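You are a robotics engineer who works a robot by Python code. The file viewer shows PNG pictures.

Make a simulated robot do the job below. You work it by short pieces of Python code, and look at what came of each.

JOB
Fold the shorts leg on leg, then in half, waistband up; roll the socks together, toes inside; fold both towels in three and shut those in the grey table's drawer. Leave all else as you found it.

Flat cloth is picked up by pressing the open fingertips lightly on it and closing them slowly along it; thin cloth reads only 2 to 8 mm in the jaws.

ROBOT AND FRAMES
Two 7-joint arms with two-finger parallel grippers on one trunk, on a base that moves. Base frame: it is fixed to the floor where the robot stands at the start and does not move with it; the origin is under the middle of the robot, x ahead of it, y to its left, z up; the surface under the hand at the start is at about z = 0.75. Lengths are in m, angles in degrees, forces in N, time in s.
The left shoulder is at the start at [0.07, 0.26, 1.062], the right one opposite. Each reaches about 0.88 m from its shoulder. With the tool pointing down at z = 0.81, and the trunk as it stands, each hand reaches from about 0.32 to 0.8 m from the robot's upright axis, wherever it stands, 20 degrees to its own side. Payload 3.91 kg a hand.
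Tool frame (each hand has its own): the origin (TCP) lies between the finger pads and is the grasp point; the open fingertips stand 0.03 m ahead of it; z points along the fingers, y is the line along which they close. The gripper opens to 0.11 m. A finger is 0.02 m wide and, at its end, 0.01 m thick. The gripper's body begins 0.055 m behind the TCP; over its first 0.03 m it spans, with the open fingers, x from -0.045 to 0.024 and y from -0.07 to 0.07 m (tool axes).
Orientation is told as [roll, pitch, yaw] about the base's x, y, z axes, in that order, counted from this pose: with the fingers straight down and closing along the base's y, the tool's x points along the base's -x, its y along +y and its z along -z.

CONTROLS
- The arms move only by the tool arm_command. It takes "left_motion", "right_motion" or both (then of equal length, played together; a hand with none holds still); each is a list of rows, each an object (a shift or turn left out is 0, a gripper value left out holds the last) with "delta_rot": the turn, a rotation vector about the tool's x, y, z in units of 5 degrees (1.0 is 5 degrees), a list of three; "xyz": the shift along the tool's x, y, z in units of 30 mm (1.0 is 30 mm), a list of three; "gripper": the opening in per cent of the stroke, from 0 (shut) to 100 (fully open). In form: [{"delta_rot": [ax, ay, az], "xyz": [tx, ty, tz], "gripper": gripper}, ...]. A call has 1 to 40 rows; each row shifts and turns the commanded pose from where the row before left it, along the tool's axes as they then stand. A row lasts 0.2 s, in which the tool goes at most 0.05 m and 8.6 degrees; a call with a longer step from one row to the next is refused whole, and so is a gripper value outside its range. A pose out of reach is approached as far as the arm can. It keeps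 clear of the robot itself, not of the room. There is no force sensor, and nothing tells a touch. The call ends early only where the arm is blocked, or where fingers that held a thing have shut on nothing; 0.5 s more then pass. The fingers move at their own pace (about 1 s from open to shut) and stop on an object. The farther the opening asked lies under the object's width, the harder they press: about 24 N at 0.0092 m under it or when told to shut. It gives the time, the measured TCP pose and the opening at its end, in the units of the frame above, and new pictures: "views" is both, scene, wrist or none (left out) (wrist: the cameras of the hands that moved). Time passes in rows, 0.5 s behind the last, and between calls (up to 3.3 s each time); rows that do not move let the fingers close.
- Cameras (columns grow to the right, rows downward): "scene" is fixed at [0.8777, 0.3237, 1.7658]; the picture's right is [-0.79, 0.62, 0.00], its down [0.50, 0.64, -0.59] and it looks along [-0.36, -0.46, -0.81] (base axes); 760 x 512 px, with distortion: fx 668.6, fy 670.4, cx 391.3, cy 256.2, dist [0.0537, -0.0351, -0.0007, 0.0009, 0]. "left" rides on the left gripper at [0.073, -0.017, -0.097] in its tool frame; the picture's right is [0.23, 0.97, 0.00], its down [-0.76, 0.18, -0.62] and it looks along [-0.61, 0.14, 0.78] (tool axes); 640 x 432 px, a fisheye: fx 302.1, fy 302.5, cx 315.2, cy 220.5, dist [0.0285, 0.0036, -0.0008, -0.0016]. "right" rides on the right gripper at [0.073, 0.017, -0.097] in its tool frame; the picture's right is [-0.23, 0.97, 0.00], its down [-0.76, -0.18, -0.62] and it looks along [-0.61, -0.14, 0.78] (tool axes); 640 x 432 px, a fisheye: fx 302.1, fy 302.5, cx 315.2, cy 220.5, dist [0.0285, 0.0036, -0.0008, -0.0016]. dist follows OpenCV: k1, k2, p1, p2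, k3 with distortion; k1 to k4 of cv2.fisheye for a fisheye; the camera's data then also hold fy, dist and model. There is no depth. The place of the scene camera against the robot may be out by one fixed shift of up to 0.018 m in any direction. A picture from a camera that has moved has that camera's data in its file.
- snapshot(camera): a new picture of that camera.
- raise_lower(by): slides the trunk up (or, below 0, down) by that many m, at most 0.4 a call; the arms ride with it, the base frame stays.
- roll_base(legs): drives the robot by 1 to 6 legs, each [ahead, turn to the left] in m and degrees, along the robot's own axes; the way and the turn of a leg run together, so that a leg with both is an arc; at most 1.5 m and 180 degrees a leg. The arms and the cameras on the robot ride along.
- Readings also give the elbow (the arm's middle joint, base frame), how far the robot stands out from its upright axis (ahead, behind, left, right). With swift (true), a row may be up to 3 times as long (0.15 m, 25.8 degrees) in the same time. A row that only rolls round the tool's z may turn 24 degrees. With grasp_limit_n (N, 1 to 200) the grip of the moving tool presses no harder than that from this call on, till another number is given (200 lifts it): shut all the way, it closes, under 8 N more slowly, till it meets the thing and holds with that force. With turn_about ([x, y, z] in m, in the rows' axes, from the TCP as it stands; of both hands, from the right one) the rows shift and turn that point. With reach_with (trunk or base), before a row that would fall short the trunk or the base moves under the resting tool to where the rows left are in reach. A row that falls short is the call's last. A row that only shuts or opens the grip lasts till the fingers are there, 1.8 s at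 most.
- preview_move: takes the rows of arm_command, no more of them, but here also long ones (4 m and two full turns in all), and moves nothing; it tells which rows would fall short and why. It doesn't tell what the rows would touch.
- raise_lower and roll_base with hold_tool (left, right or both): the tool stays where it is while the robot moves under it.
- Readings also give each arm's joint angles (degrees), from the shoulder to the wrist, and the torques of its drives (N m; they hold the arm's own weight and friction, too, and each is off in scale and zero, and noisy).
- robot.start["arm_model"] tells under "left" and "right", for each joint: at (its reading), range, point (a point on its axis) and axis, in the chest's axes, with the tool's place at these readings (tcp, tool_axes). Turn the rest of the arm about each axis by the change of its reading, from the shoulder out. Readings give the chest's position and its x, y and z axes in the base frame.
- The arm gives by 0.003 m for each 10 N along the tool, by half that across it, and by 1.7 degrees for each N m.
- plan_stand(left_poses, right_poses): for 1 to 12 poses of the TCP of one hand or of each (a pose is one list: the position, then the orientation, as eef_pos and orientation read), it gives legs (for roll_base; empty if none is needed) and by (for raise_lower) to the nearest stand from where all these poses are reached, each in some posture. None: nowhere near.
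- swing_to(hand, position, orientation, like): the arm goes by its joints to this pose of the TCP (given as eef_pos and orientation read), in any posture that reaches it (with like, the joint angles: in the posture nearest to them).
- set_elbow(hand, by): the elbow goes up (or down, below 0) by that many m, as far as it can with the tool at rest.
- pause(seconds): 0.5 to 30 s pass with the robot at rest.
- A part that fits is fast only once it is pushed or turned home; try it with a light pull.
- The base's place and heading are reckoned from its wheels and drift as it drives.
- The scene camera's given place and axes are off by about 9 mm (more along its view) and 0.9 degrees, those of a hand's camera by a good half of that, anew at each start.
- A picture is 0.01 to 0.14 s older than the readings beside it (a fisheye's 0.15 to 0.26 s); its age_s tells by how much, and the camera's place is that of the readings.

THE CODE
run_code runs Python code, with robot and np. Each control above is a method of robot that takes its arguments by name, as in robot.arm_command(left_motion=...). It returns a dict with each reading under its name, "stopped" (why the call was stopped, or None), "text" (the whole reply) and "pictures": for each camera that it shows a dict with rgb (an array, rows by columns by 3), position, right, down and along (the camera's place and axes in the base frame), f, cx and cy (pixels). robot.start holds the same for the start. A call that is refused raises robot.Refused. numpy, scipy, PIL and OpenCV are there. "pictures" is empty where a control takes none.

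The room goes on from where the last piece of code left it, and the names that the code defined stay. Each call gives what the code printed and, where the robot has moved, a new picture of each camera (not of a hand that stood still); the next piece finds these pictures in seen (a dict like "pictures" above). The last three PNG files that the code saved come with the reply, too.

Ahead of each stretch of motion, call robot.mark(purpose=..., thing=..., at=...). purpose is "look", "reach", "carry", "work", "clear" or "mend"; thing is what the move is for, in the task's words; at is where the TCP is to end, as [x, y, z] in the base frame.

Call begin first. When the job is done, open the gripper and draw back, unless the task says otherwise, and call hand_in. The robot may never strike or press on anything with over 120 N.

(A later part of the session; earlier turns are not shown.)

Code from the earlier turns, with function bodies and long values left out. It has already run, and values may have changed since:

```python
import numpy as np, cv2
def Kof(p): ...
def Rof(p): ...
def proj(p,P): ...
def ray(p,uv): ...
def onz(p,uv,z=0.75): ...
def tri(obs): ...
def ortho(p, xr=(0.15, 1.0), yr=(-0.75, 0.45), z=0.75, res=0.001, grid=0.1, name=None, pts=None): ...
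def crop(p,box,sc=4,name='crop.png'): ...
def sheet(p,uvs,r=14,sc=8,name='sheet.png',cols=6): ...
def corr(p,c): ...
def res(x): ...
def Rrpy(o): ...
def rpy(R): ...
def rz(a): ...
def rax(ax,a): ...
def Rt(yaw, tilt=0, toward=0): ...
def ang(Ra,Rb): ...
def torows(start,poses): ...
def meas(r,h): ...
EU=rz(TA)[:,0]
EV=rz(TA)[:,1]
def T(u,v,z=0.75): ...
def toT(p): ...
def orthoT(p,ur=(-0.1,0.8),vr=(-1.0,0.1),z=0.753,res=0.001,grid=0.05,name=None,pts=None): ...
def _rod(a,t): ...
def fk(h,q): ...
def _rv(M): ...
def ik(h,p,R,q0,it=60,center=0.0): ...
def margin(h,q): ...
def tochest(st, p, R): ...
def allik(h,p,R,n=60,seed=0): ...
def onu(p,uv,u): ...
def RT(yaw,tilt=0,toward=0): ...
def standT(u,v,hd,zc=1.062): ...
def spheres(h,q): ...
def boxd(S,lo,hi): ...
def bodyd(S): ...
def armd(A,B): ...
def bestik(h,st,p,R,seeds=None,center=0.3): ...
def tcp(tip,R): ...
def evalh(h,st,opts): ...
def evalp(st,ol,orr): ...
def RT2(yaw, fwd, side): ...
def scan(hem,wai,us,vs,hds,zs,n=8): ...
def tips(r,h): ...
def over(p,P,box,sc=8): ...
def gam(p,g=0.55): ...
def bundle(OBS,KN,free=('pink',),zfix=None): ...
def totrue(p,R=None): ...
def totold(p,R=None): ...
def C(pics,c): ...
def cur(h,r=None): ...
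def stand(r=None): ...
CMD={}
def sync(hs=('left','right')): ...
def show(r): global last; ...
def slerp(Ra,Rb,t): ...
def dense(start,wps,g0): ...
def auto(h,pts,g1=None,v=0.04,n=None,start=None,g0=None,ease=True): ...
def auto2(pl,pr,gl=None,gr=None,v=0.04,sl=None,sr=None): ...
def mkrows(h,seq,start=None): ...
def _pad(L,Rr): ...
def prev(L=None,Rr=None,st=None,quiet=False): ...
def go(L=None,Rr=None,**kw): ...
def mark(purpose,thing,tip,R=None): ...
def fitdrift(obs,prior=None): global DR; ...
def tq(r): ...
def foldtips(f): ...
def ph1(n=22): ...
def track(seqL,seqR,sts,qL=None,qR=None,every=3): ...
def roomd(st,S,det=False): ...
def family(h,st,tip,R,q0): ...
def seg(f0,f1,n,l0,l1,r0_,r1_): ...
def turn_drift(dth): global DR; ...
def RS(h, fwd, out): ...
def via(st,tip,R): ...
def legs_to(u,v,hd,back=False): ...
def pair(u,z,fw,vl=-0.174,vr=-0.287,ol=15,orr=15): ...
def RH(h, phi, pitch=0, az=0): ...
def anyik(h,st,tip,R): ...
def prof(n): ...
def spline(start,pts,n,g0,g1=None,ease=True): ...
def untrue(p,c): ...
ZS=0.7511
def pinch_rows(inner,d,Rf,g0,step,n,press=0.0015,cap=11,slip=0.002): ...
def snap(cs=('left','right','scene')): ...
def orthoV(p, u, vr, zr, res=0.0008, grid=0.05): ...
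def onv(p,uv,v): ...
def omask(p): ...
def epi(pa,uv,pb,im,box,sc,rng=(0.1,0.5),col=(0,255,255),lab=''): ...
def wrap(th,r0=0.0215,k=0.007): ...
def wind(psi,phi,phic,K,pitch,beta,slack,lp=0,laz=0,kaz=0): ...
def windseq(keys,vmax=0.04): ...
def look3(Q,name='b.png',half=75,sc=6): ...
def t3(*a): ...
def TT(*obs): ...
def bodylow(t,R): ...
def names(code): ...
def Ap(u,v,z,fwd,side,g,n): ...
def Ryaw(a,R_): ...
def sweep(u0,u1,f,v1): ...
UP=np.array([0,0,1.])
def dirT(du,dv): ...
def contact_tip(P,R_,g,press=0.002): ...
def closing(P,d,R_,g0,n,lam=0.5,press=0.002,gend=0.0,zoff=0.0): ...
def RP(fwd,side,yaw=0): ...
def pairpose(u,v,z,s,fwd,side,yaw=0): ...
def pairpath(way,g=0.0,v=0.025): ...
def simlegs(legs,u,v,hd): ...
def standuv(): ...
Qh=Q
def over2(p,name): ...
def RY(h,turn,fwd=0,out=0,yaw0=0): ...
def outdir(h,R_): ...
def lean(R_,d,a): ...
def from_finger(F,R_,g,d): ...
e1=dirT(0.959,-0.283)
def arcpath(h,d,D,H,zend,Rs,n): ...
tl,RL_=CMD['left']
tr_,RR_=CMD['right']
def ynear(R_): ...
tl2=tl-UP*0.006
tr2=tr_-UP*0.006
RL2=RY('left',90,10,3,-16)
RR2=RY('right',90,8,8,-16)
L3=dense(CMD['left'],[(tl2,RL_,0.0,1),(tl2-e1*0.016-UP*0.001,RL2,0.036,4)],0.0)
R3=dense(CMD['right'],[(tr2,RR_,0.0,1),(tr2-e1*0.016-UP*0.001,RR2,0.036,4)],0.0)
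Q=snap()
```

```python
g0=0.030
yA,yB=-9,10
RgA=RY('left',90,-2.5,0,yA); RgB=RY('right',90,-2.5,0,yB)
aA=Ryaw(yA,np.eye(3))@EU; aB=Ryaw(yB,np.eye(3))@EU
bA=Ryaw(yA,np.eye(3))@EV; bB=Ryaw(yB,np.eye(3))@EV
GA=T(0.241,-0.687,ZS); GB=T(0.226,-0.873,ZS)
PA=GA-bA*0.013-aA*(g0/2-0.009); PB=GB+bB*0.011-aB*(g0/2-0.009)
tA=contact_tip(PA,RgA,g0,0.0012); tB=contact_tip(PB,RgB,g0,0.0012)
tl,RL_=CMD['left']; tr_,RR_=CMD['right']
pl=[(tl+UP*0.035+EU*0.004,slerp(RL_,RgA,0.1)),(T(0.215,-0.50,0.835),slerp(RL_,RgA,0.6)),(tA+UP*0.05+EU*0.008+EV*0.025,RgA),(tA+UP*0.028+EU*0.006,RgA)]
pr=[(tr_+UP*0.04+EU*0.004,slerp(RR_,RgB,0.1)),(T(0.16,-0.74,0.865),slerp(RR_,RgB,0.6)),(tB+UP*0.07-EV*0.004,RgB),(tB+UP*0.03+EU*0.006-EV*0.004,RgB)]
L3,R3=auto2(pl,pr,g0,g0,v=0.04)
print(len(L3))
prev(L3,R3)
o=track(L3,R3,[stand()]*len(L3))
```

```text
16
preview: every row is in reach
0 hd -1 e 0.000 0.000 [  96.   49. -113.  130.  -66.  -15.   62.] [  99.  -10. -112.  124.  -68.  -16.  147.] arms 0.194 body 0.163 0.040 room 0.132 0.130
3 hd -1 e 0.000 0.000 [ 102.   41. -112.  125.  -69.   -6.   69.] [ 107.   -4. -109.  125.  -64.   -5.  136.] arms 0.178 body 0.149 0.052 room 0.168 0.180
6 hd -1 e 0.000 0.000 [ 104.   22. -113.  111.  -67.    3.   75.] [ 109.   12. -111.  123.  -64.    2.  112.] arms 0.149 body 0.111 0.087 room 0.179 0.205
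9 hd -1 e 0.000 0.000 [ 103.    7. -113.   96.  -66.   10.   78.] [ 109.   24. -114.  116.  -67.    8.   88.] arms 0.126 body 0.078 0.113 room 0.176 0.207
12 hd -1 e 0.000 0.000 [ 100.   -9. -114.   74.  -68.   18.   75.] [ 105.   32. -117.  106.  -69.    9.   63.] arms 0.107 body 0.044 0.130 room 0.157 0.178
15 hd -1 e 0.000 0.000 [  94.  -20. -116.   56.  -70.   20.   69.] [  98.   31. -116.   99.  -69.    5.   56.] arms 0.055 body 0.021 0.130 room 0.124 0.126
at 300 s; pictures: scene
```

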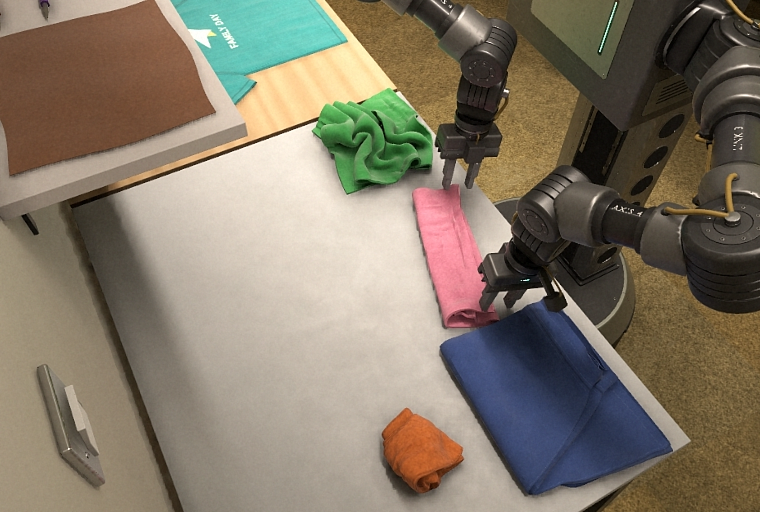

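```python
RgA=RY('left',90,-2.5,10,yA)
PA=GA-bA*0.006-aA*(g0/2-0.009)
tA=contact_tip(PA,RgA,g0,0.0012); print(toT(tA))
pl=[(tl+UP*0.035+EU*0.004,slerp(RL_,RgA,0.1)),(T(0.215,-0.50,0.835),slerp(RL_,RgA,0.6)),(tA+UP*0.05+EU*0.008+EV*0.025,RgA),(tA+UP*0.028+EU*0.006+EV*0.004,RgA)]
L3,R3=auto2(pl,pr,g0,g0,v=0.04)
prev(L3,R3)
o=track(L3,R3,[stand()]*len(L3),every=5)
mark('reach','green towel',*L3[-1][:2])
r=go(L3,R3)
Q=snap()
a=orthoT(gam(Q['left'],0.8),(0.15,0.29),(-0.79,-0.65),0.756,0.0002,0.02,'a.png')
b=orthoT(gam(Q['right'],0.6),(0.13,0.27),(-0.93,-0.79),0.756,0.0002,0.02,'b.png')
```

```text
[ 0.233 -0.702  0.753]
preview: every row is in reach
0 hd -1 e 0.000 0.000 [  96.   50. -113.  130.  -66.  -15.   62.] [  99.  -10. -112.  124.  -68.  -16.  147.] arms 0.195 body 0.163 0.040 room 0.131 0.130
5 hd -1 e 0.000 0.000 [ 102.   33. -110.  116.  -66.    1.   70.] [ 109.    7. -110.  124.  -64.   -0.  121.] arms 0.167 body 0.132 0.075 room 0.176 0.199
10 hd -1 e 0.000 0.000 [  99.    8. -109.   92.  -64.   11.   75.] [ 108.   28. -115.  113.  -68.    9.   79.] arms 0.138 body 0.081 0.121 room 0.171 0.200
15 hd -1 e 0.000 0.000 [  92.  -10. -109.   65.  -65.   15.   70.] [  98.   31. -116.   99.  -69.    5.   56.] arms 0.076 body 0.043 0.130 room 0.123 0.126
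t 303.5 stopped None | standT [-0.291 -0.608  1.136] -0.6
  left tip [ 0.238 -0.699  0.78 ] err [-1.  -0.7 -0.7] 0.2 rpyT [ -2. -10. -99.] gap 0.0297 q [93, -11, -113, 66, -61, 18, 72]
  right tip [ 0.224 -0.867  0.78 ] err [ 0.1 -0.2 -0.4] 0.2 rpyT [  3.   0. 100.] gap 0.0297 q [101, 29, -123, 99, -62, 8, 58]
at 303 s; pictures: scene, right, left, a.png, b.png
```

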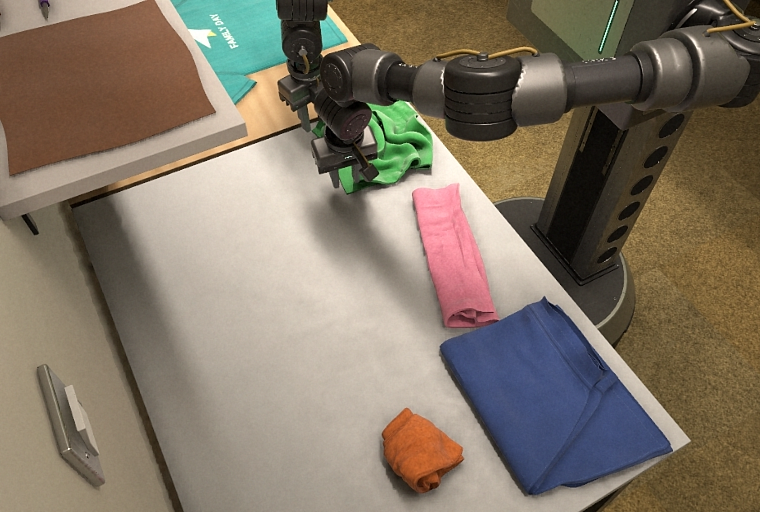

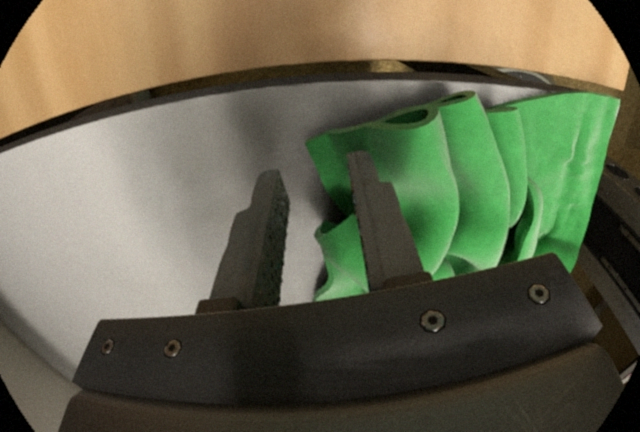

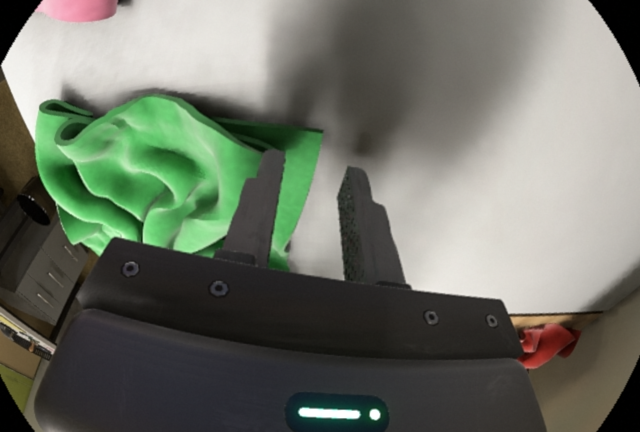

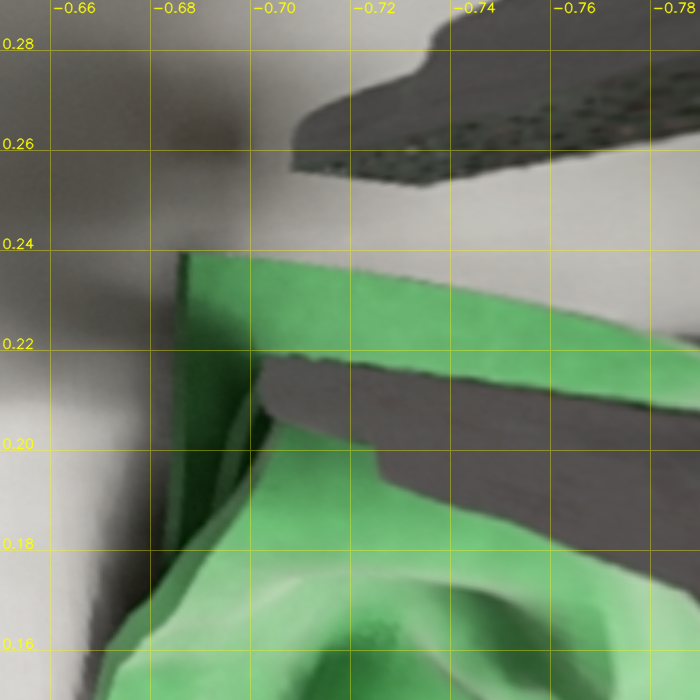

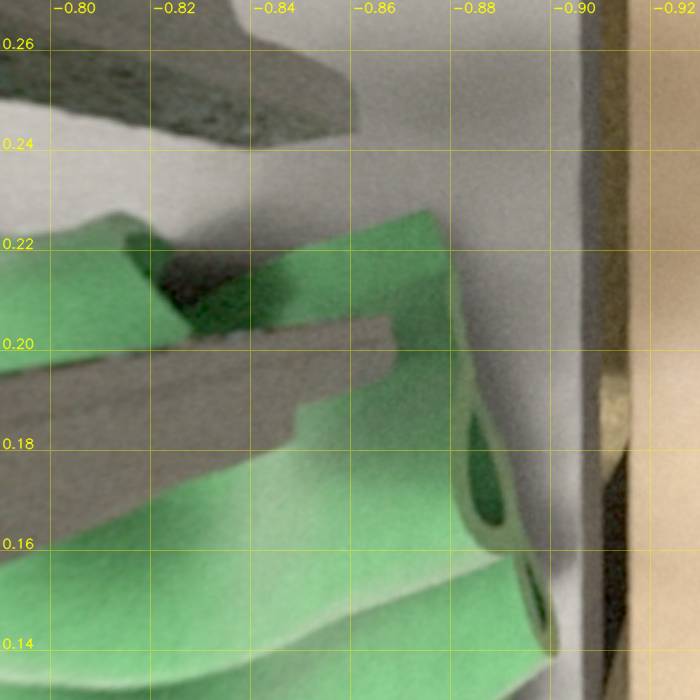

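```python
yA,yB=-7,15
RgA=RY('left',90,-2.5,8,yA); RgB=RY('right',90,-2.5,0,yB)
aA=Ryaw(yA,np.eye(3))@EU; aB=Ryaw(yB,np.eye(3))@EU
bA=Ryaw(yA,np.eye(3))@EV; bB=Ryaw(yB,np.eye(3))@EV
GA=T(0.2395,-0.687,ZS); GB=T(0.228,-0.877,ZS)
PA=GA-bA*0.005+aA*(g0/2-0.018); PB=GB+bB*0.011+aB*(g0/2-0.018)
tA=contact_tip(PA,RgA,g0,0.0015); tB=contact_tip(PB,RgB,g0,0.0015)
L3=dense(CMD['left'],[(tA+UP*0.009+aA*0.005,RgA,g0,3),(tA+UP*0.005,RgA,g0,1),(tA,RgA,g0,2)],g0)
R3=dense(CMD['right'],[(tB+UP*0.012,RgB,g0,3),(tB,RgB,g0,3)],g0)
prev(L3,R3)
mark('reach','green towel',*L3[-1][:2])
r=go(L3,R3)
Q=snap()
crop(gam(Q['left'],0.8),(200,60,440,260),4,'a.png')
crop(gam(Q['right'],0.6),(200,60,440,260),4,'b.png')
```

```text
preview: every row is in reach
t 305.1 stopped None | standT [-0.291 -0.608  1.135] -0.6
  left tip [ 0.234 -0.703  0.755] err [-0.5 -1.1  3. ] 0.3 rpyT [ -3.  -8. -97.] gap 0.0297 q [91, -13, -116, 63, -60, 18, 74]
  right tip [ 0.222 -0.867  0.753] err [-0.4  0.4  2.4] 0.2 rpyT [  3.   0. 105.] gap 0.0297 q [99, 28, -126, 98, -59, 6, 53]
at 305 s; pictures: scene, right, left, a.png, b.png
```

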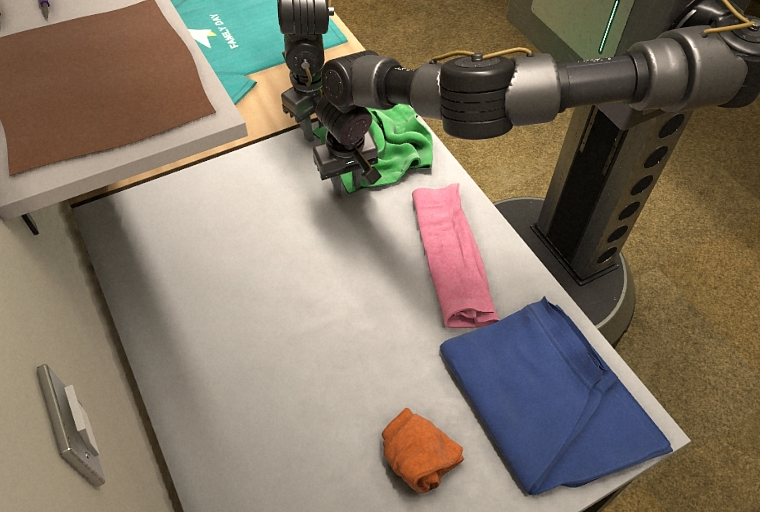

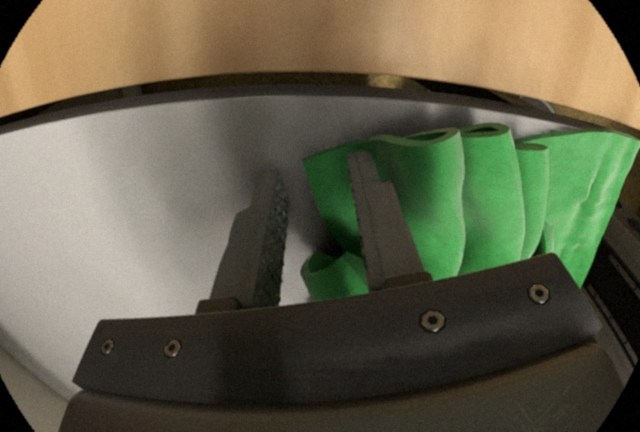

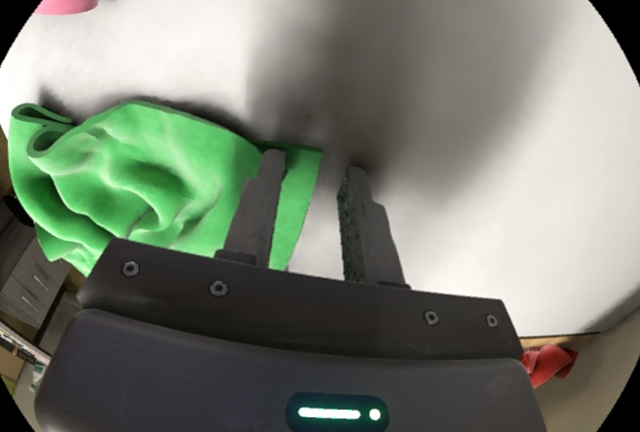

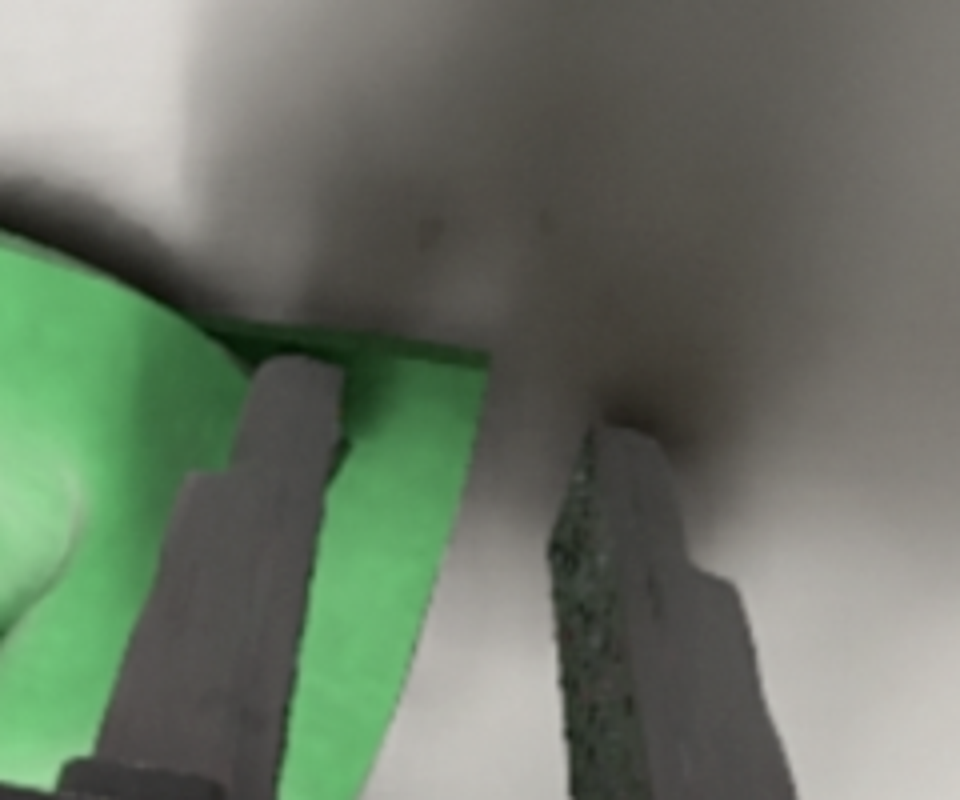

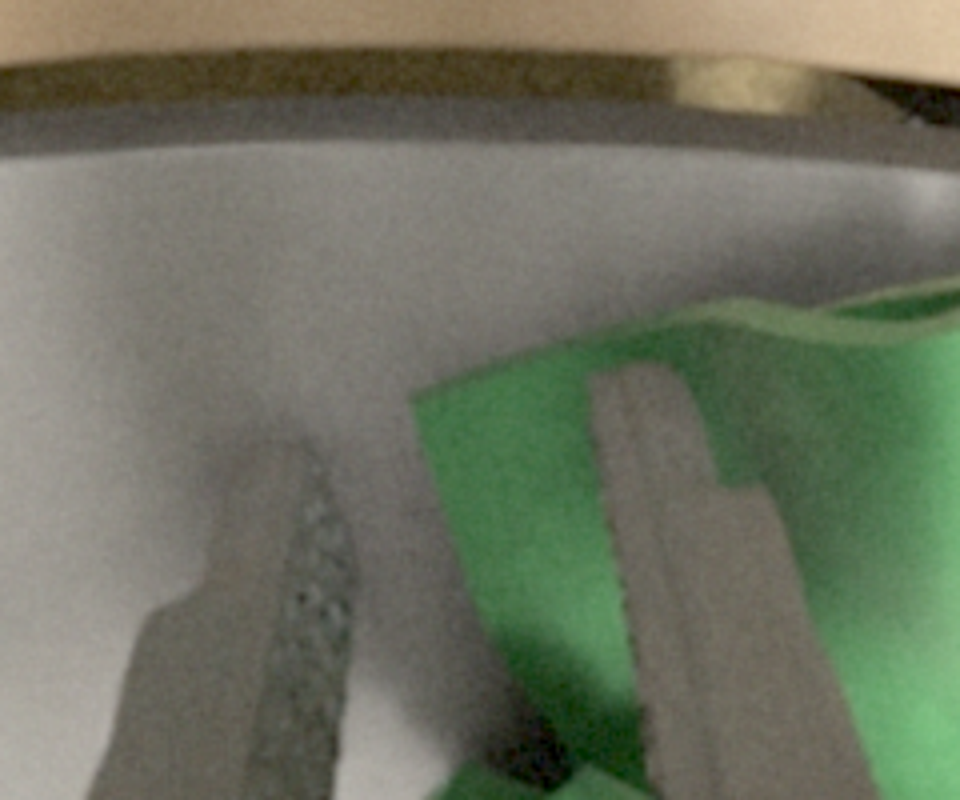

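```python
cL=closing(PA,-aA,RgA,g0,7,lam=0.7,press=0.0017); cR=closing(PB,-aB,RgB,g0,7,lam=0.8,press=0.0015)
mark('work','green towel',*cL[-1][:2])
r=go(cL,cR)
Q=snap()
crop(gam(Q['left'],0.8),(200,60,440,260),4,'a.png')
crop(gam(Q['right'],0.6),(200,60,440,260),4,'b.png')
```

```text
t 311.3 stopped None | standT [-0.291 -0.608  1.135] -0.6
  left tip [ 0.228 -0.702  0.755] err [-1.6 -1.5  3.6] 0.4 rpyT [ -3.  -8. -97.] gap 0.0 q [91, -13, -115, 65, -60, 16, 75]
  right tip [ 0.215 -0.868  0.754] err [0.2 0.8 3.6] 0.3 rpyT [  2.  -0. 105.] gap 0.0084 q [99, 29, -126, 100, -59, 5, 54]
at 311 s; pictures: scene, right, left, a.png, b.png
```

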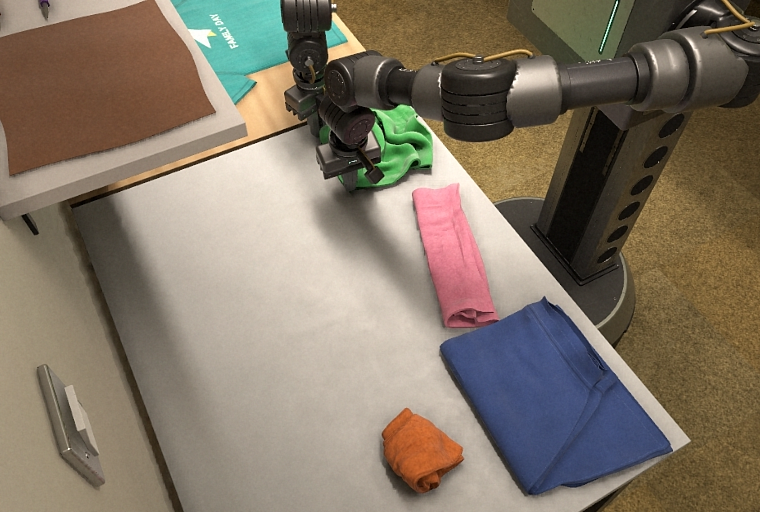

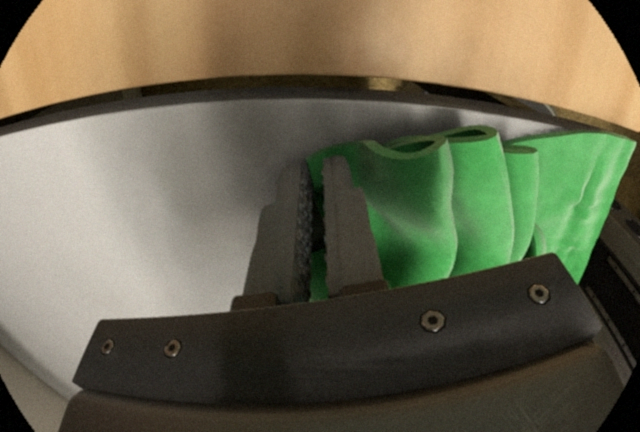

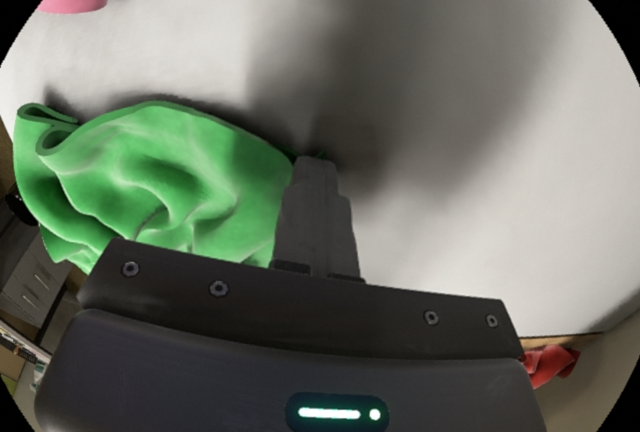

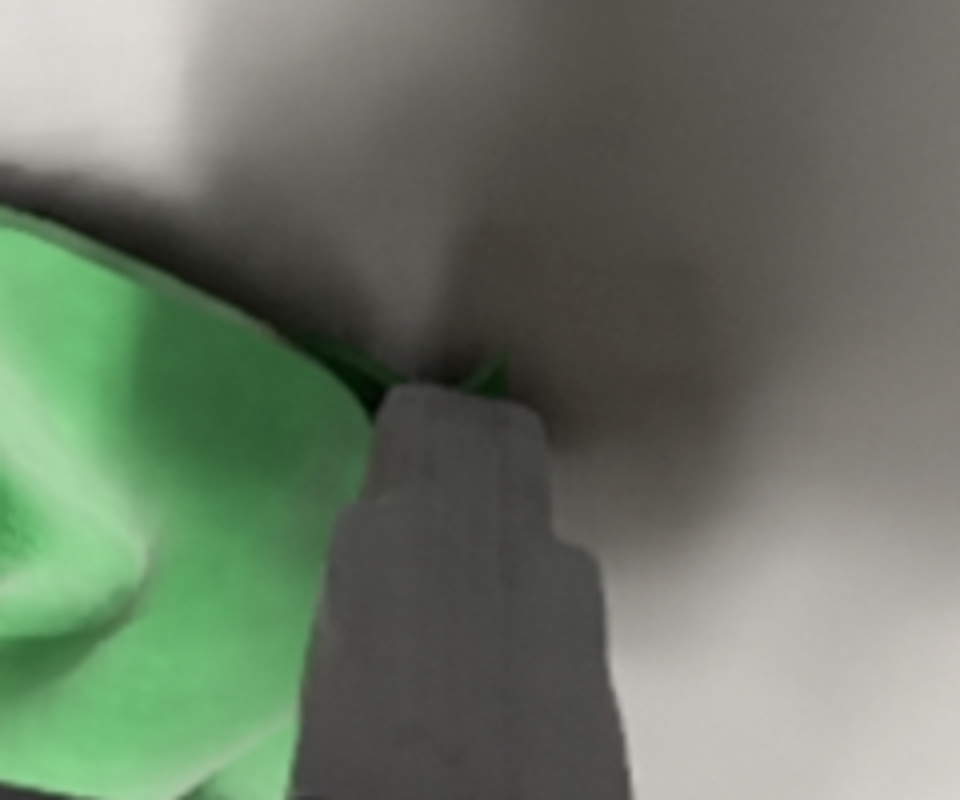

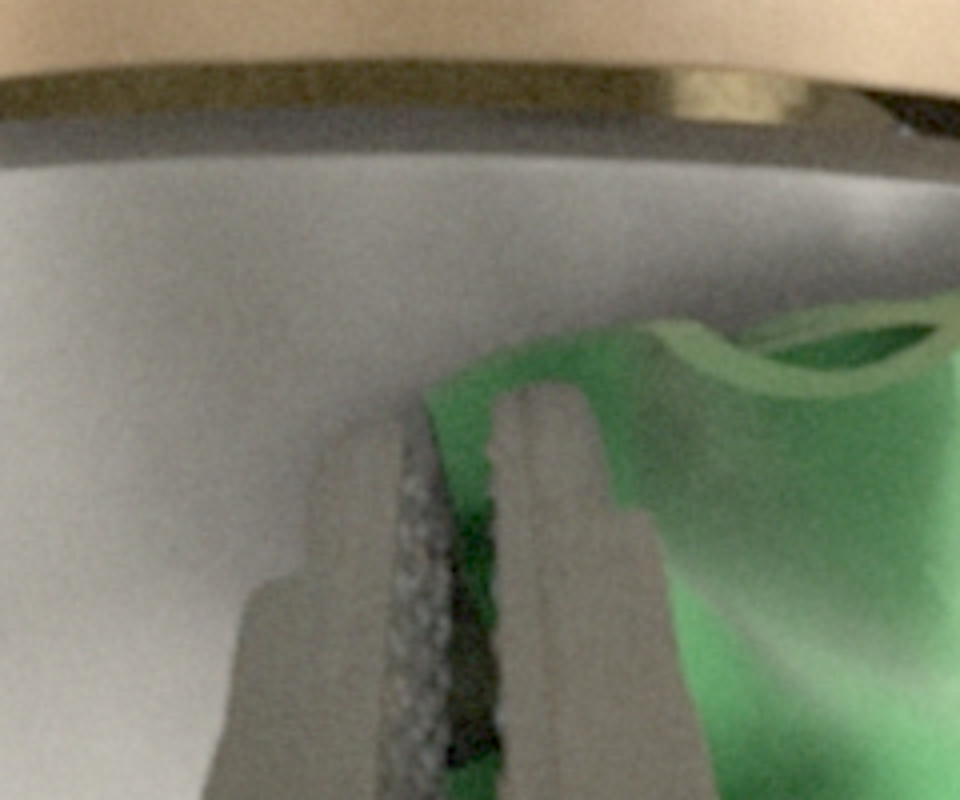

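```python
g0=0.044
for turn,fwd in [(0,-10),(0,0),(0,12),(0,24),(-15,12)]:
    R_=Ryaw(turn-7,RP(fwd,3))
    d_=-R_[:,1]*np.sign(R_[:,1]@EV); d_[2]=0; d_/=np.linalg.norm(d_)
    P_=T(0.225,-0.687,ZS)+d_*(g0/2-0.009)
    t_=contact_tip(P_,R_,g0)
    seqL=auto('left',[(t_+UP*0.02,R_),(t_,R_)],g1=g0)
    print(turn,fwd)
    o=track(seqL,[(CMD['right'][0],CMD['right'][1],0.0)]*len(seqL),[stand()]*len(seqL),every=50)
```

```text
0 -10
0 hd -1 e 0.000 0.000 [  89.  -12. -111.   64.  -64.   13.   69.] [  94.   31. -117.   99.  -67.    2.   51.] arms 0.067 body 0.038 0.130 room 0.097 0.095
12 hd -1 e 0.000 0.000 [  90.  -19. -118.   53.  -68.   27.  -20.] [  93.   32. -114.   99.  -69.    1.   50.] arms 0.040 body 0.022 0.131 room 0.095 0.095
0 0
0 hd -1 e 0.000 0.000 [  89.  -12. -111.   64.  -64.   13.   69.] [  94.   31. -117.   99.  -67.    2.   51.] arms 0.066 body 0.038 0.130 room 0.097 0.095
12 hd -1 e 0.000 0.000 [  89.  -15. -111.   64.  -68.    9.  -15.] [  93.   32. -114.   99.  -69.    1.   50.] arms 0.045 body 0.032 0.131 room 0.095 0.095
0 12
0 hd -1 e 0.000 0.000 [  89.  -12. -111.   64.  -64.   13.   69.] [  94.   31. -117.   99.  -67.    2.   51.] arms 0.065 body 0.037 0.130 room 0.097 0.095
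12 hd -1 e 0.000 0.000 [  88.  -12. -108.   76.  -67.   -9.   -9.] [  93.   32. -114.   99.  -69.    1.   50.] arms 0.052 body 0.038 0.131 room 0.094 0.095
0 24
0 hd -1 e 0.000 0.000 [  89.  -12. -111.   64.  -64.   12.   70.] [  94.   31. -117.   99.  -67.    2.   51.] arms 0.065 body 0.037 0.130 room 0.097 0.095
13 hd -1 e 0.000 0.000 [  87.  -11. -108.   85.  -69.  -26.   -1.] [  93.   32. -114.   99.  -69.    1.   50.] arms 0.061 body 0.040 0.131 room 0.085 0.095
-15 12
0 hd -1 e 0.000 0.000 [  89.  -12. -111.   64.  -64.   13.   69.] [  94.   31. -117.   99.  -67.    2.   51.] arms 0.065 body 0.037 0.130 room 0.097 0.095
14 hd -1 e 0.000 0.000 [  88.   -9. -107.   77.  -66.   -9.  -25.] [  93.   32. -114.   99.  -69.    1.   50.] arms 0.065 body 0.043 0.131 room 0.094 0.095
at 311 s; pictures: none, as the robot has not moved
```

```python
RgA=Ryaw(-7,RP(0,3))
dA=-RgA[:,1]*np.sign(RgA[:,1]@EV); dA[2]=0; dA/=np.linalg.norm(dA)
PA=T(0.225,-0.687,ZS)+dA*(g0/2-0.009)
tA=contact_tip(PA,RgA,g0)
tl,RL_=CMD['left']; tr_,RR_=CMD['right']
L3=auto('left',[(tl+UP*0.022+EU*0.012,slerp(RL_,RgA,0.2)),(tA+UP*0.028+EU*0.004,RgA)],g1=g0)
RgB=RY('right',90,-9,0,yB)
gB=0.046
PB=T(0.2245,-0.877,ZS)+bB*0.011+aB*(gB/2-0.035)
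tB=contact_tip(PB,RgB,gB)
R3=auto('right',[(tr_+UP*0.012,RR_),(tB+UP*0.022,RgB)],g1=gB,n=len(L3))
R3=[(t,R,float(np.interp(i,[0,1,len(R3)-1],[0.014,0.016,gB]))) for i,(t,R,g) in enumerate(R3)]
print(len(L3))
prev(L3,R3)
o=track(L3,R3,[stand()]*len(L3),every=4)
mark('mend','green towel',*L3[-1][:2])
r=go(L3,R3)
Q=snap()
a=orthoT(gam(Q['left'],0.8),(0.15,0.29),(-0.79,-0.65),0.756,0.0002,0.02,'a.png')
b=orthoT(gam(Q['right'],0.6),(0.13,0.27),(-0.93,-0.79),0.756,0.0002,0.02,'b.png')
```

```text
13
preview: every row is in reach
0 hd -1 e 0.000 0.000 [  89.  -12. -111.   63.  -65.   14.   68.] [  94.   31. -117.   99.  -67.    2.   51.] arms 0.066 body 0.037 0.130 room 0.100 0.097
4 hd -1 e 0.000 0.000 [  92.  -14. -112.   60.  -67.   17.   37.] [  95.   31. -115.   99.  -69.    3.   51.] arms 0.046 body 0.032 0.130 room 0.120 0.110
8 hd -1 e 0.000 0.000 [  93.  -15. -112.   61.  -67.   16.    8.] [  97.   29. -117.   97.  -70.    8.   51.] arms 0.034 body 0.031 0.127 room 0.123 0.117
12 hd -1 e 0.000 0.000 [  93.  -14. -111.   66.  -68.   12.  -14.] [  98.   28. -119.   95.  -70.   12.   50.] arms 0.044 body 0.032 0.124 room 0.123 0.119
t 314.3 stopped None | standT [-0.291 -0.608  1.138] -0.6
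  left tip [ 0.226 -0.7    0.778] err [-1.  -0.2 -0.6] 0.1 rpyT [  3.   0. 173.] gap 0.0422 q [98, -16, -121, 69, -57, 19, -7]
  right tip [ 0.209 -0.869  0.776] err [-0.7  0.6  0.3] 0.2 rpyT [  9.   0. 105.] gap 0.0462 q [101, 26, -125, 96, -64, 14, 52]
at 314 s; pictures: scene, right, left, a.png, b.png
```

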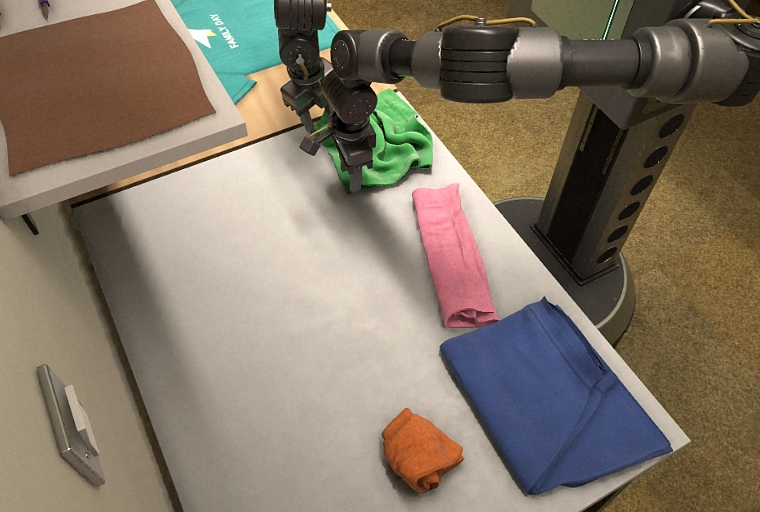

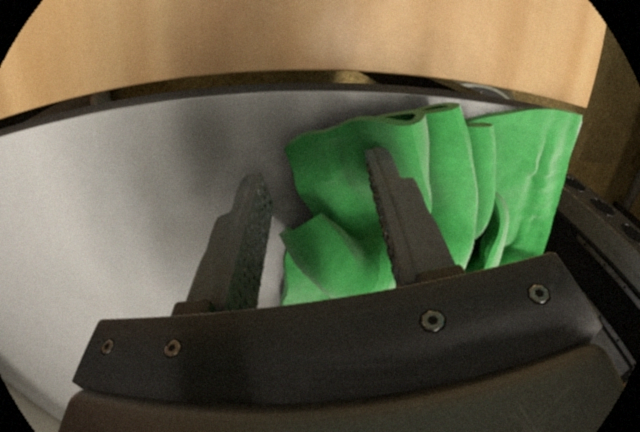

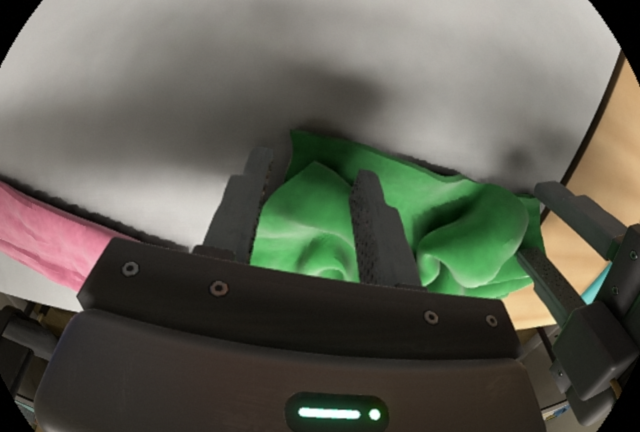

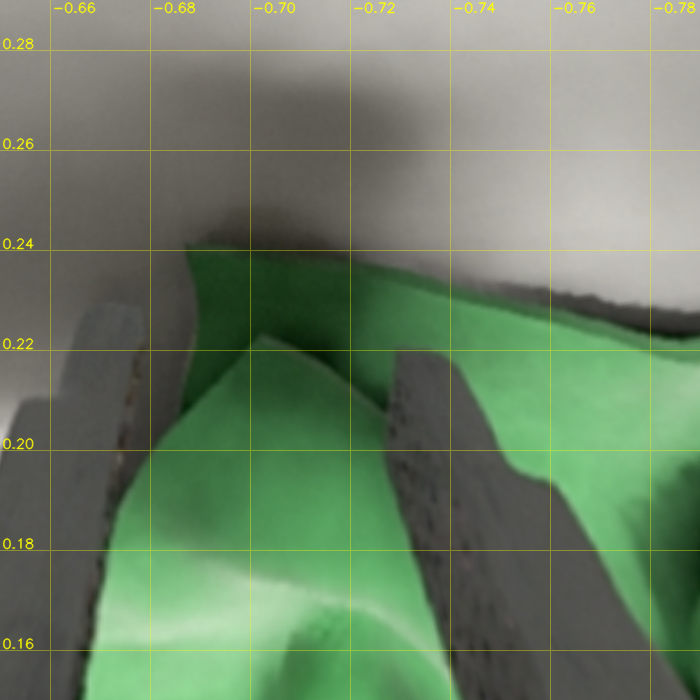

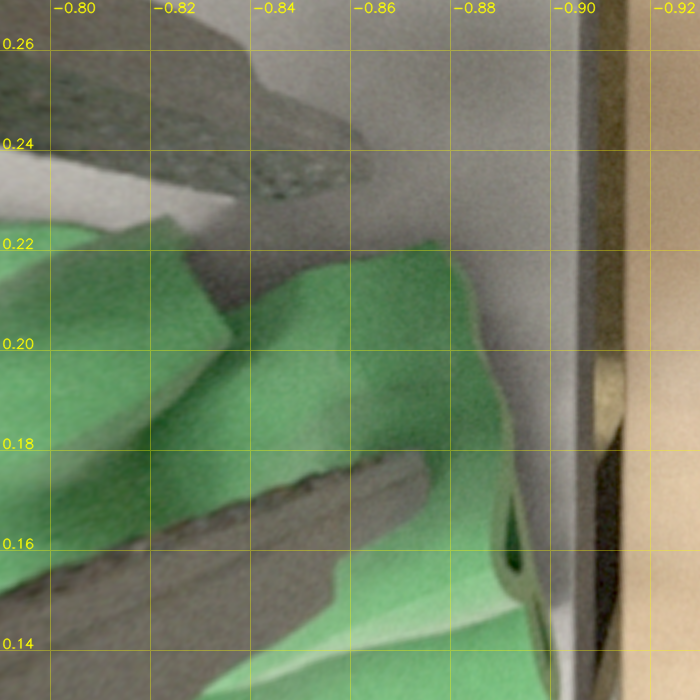

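```python
TT(('left',(528,215)),('right',(322,213)))
TT(('left',(510,190)),('right',(281,234)))
TT(('left',(528,215)),('right',(322,213)),('scene',(325,130)))
crop(gam(Q['left'],0.8),(400,150,600,320),5,'a.png')
crop(gam(Q['right'],0.6),(230,90,470,310),4,'b.png')
for z in (0.76,0.77,0.78,0.79,0.80):
    print(z,toT(onz(Q['right'],(322,213),z)).round(3),toT(onz(Q['left'],(528,215),z)).round(3),toT(onz(Q['left'],(316,162),z)).round(3))
```

```text
[ 0.209 -0.853  0.777] [[-2.0, 4.2], [-6.4, -2.2]]
[ 0.226 -0.833  0.768] [[0.3, -0.6], [0.9, 0.2]]
[ 0.21  -0.851  0.775] [[-4.9, 0.9], [-9.0, -1.5], [0.4, -1.9]]
0.76 [[ 0.203 -0.839  0.76 ]] [[ 0.2   -0.875  0.76 ]] [[ 0.224 -0.703  0.76 ]]
0.77 [[ 0.204 -0.846  0.77 ]] [[ 0.207 -0.862  0.77 ]] [[ 0.23  -0.702  0.77 ]]
0.78 [[ 0.206 -0.853  0.78 ]] [[ 0.215 -0.849  0.78 ]] [[ 0.235 -0.701  0.78 ]]
0.79 [[ 0.208 -0.86   0.79 ]] [[ 0.222 -0.836  0.79 ]] [[ 0.241 -0.699  0.79 ]]
0.8 [[ 0.21  -0.867  0.8  ]] [[ 0.229 -0.823  0.8  ]] [[ 0.246 -0.698  0.8  ]]
at 314 s; pictures: a.png, b.png
```

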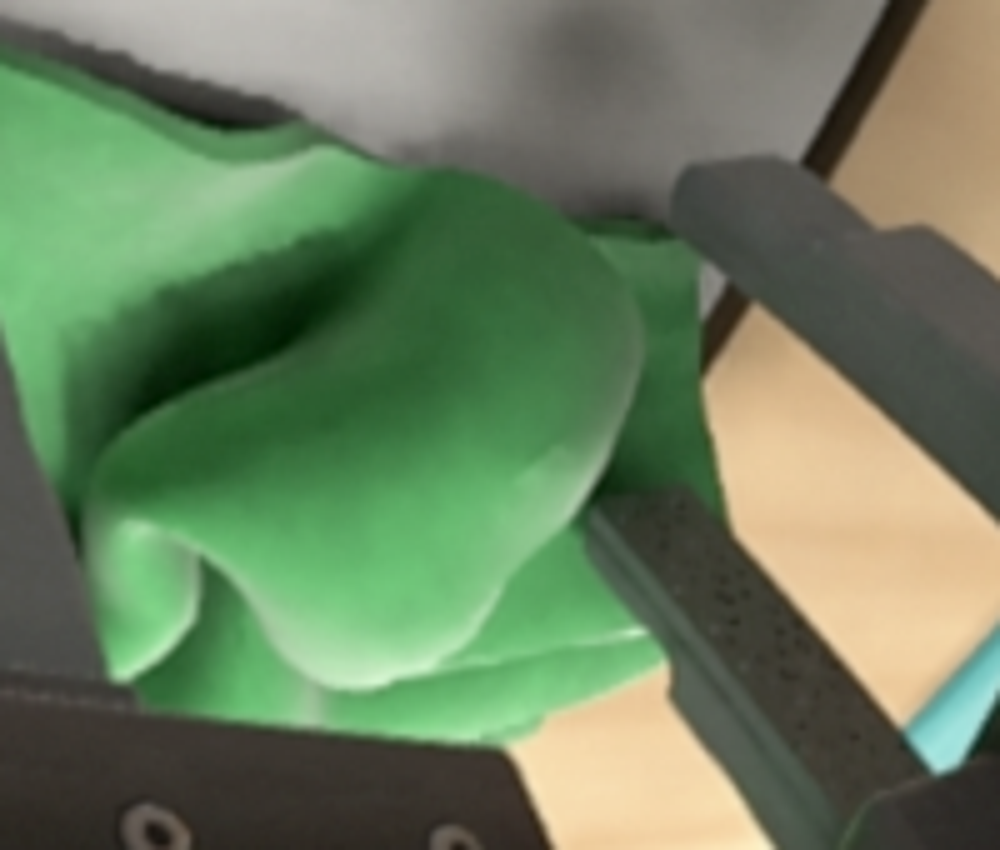

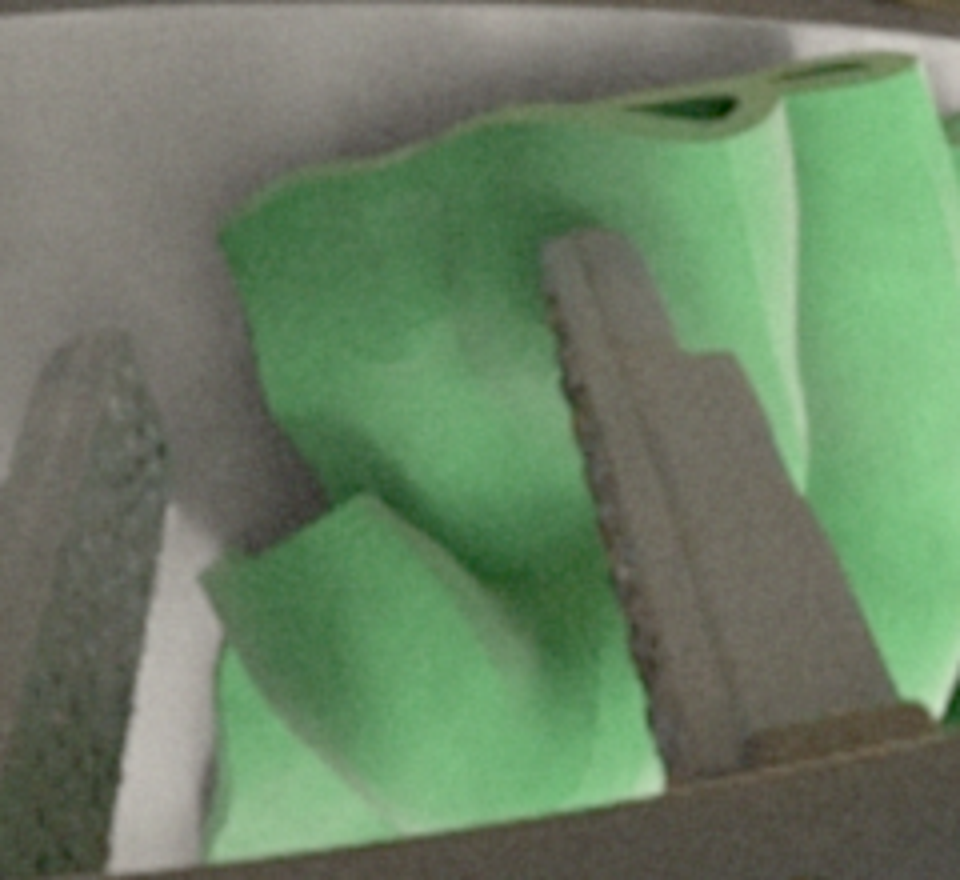

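```python
g0=0.044
PA=T(0.2295,-0.688,ZS)+dA*(g0/2-0.009)
tA=contact_tip(PA,RgA,g0,0.0012)
PA2=PA+EU*0.018
L3=dense(CMD['left'],[(tA+UP*0.012,RgA,g0,2),(tA,RgA,g0,3),(contact_tip(PA2,RgA,g0,0.0012),RgA,g0,4)],g0)
RgB=RY('right',90,-5,0,12)
aB=Ryaw(12,np.eye(3))@EU; bB=Ryaw(12,np.eye(3))@EV
PB=T(0.222,-0.877,ZS)+bB*0.008+aB*(gB/2-0.036)
tB=contact_tip(PB,RgB,gB,0.0012)
R3=dense(CMD['right'],[(tB+UP*0.012,RgB,gB,3),(tB,RgB,gB,4),(tB,RgB,gB,2)],gB)
print(toT(tB),toT(tA))
cL=closing(PA2,dA,RgA,g0,9,lam=0.5,press=0.0017); cR=closing(PB,-aB,RgB,gB,9,lam=0.45,press=0.0015)
prev(L3+cL,R3+cR)
mark('mend','green towel',*L3[-1][:2])
r=go(L3,R3)
Q=snap()
crop(gam(Q['left'],0.8),(200,60,440,260),4,'a.png')
crop(gam(Q['right'],0.6),(200,60,440,260),4,'b.png')
```

```text
[ 0.208 -0.872  0.753] [ 0.228 -0.701  0.751]
preview: every row is in reach
t 316.5 stopped None | standT [-0.291 -0.608  1.137] -0.6
  left tip [ 0.243 -0.703  0.754] err [-2.8 -1.7  3. ] 0.6 rpyT [  4.  -0. 173.] gap 0.0451 q [93, -18, -122, 60, -58, 20, -13]
  right tip [ 0.206 -0.872  0.757] err [-1.3 -0.2  4.7] 0.5 rpyT [  6.   0. 102.] gap 0.0464 q [99, 29, -125, 99, -62, 8, 55]
at 316 s; pictures: scene, right, left, a.png, b.png
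```

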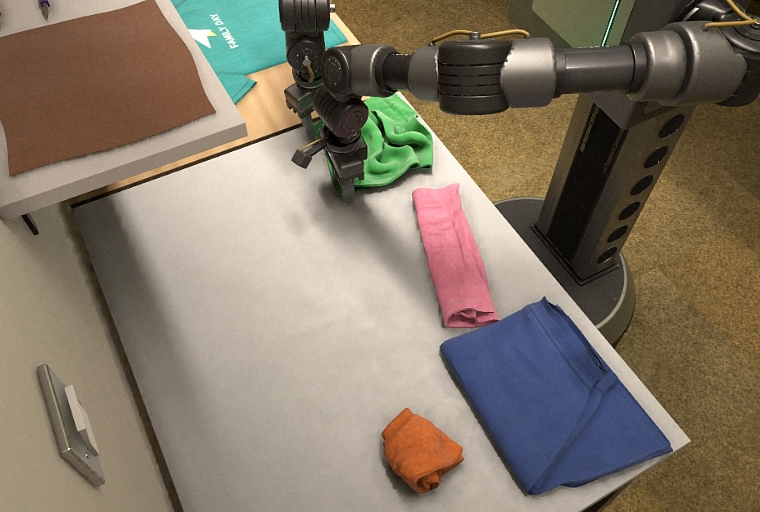

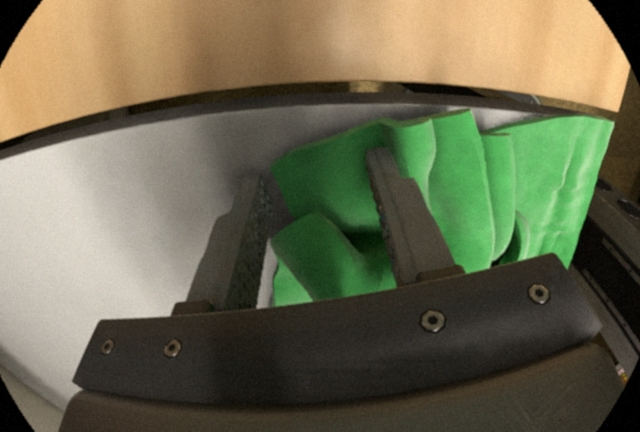

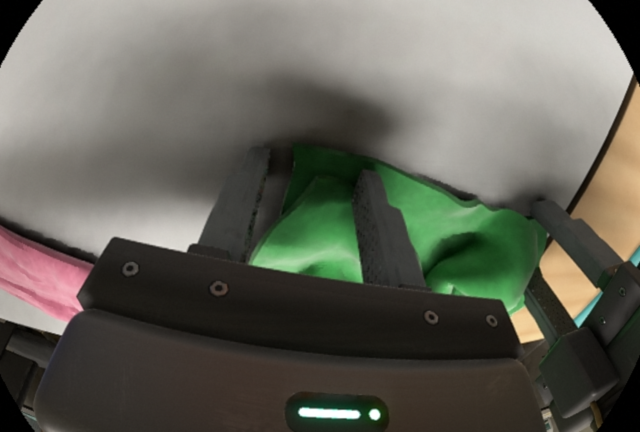

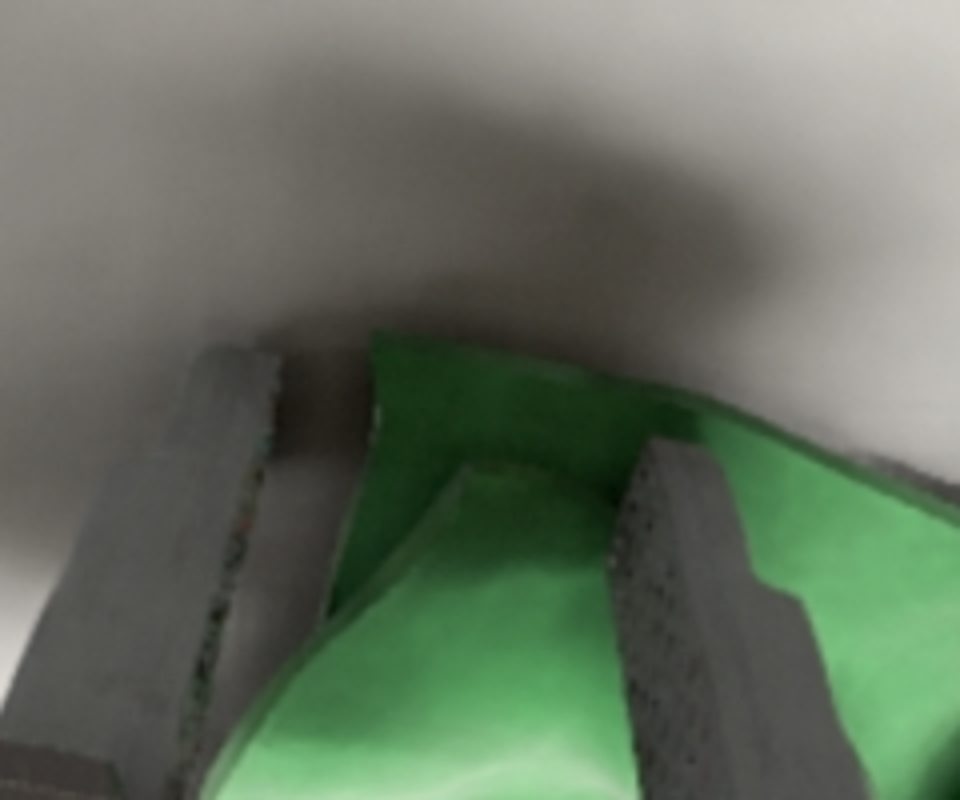

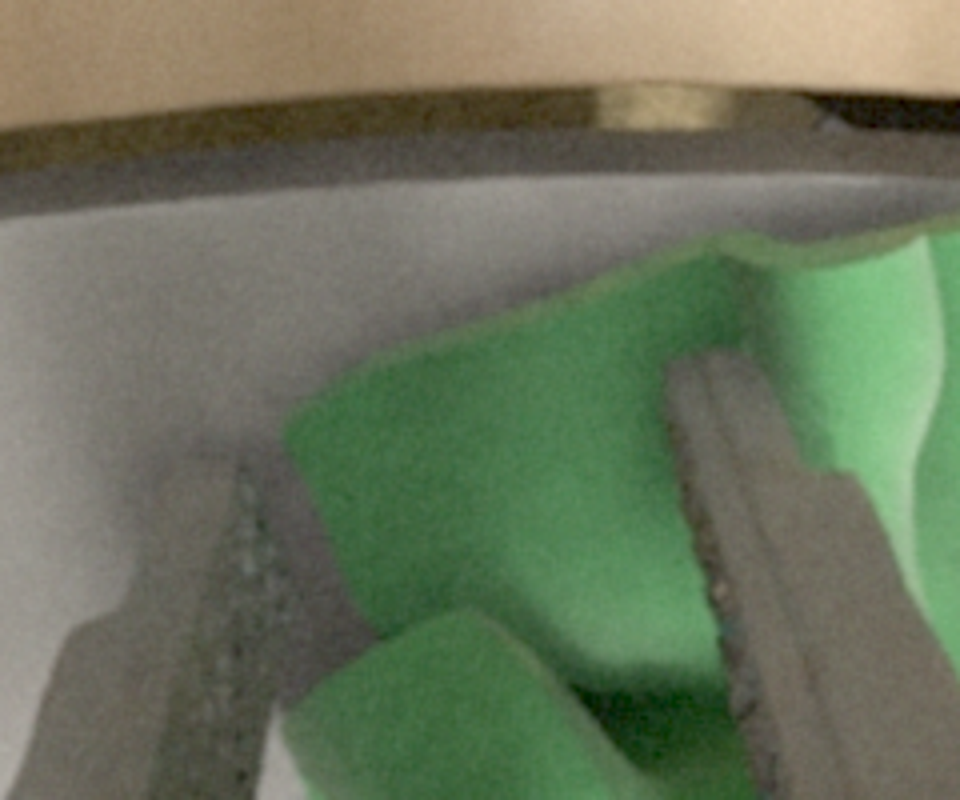

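```python
print(toT(Q['left']['position']))
for uv in [(293,143),(320,147),(345,152),(372,158)]:
    print('edge',toT(onz(Q['left'],uv,0.756)).round(4))
for z in (0.758,0.762,0.766,0.77,0.775):
    print(z,toT(onz(Q['left'],(317,177),z)).round(4),toT(onz(Q['left'],(350,183),z)).round(4))
crop(gam(Q['scene'],0.7),(315,150,385,210),12,'a.png')
crop(gam(Q['left'],0.5),(270,125,390,225),8,'b.png')
```

```text
[ 0.322 -0.686  0.884]
edge [[ 0.261 -0.691  0.756]]
edge [[ 0.26  -0.704  0.756]]
edge [[ 0.259 -0.716  0.756]]
edge [[ 0.257 -0.73   0.756]]
0.758 [[ 0.245 -0.704  0.758]] [[ 0.243 -0.721  0.758]]
0.762 [[ 0.247 -0.704  0.762]] [[ 0.245 -0.72   0.762]]
0.766 [[ 0.25  -0.703  0.766]] [[ 0.248 -0.719  0.766]]
0.77 [[ 0.252 -0.703  0.77 ]] [[ 0.25  -0.718  0.77 ]]
0.775 [[ 0.255 -0.702  0.775]] [[ 0.253 -0.717  0.775]]
at 316 s; pictures: a.png, b.png
```

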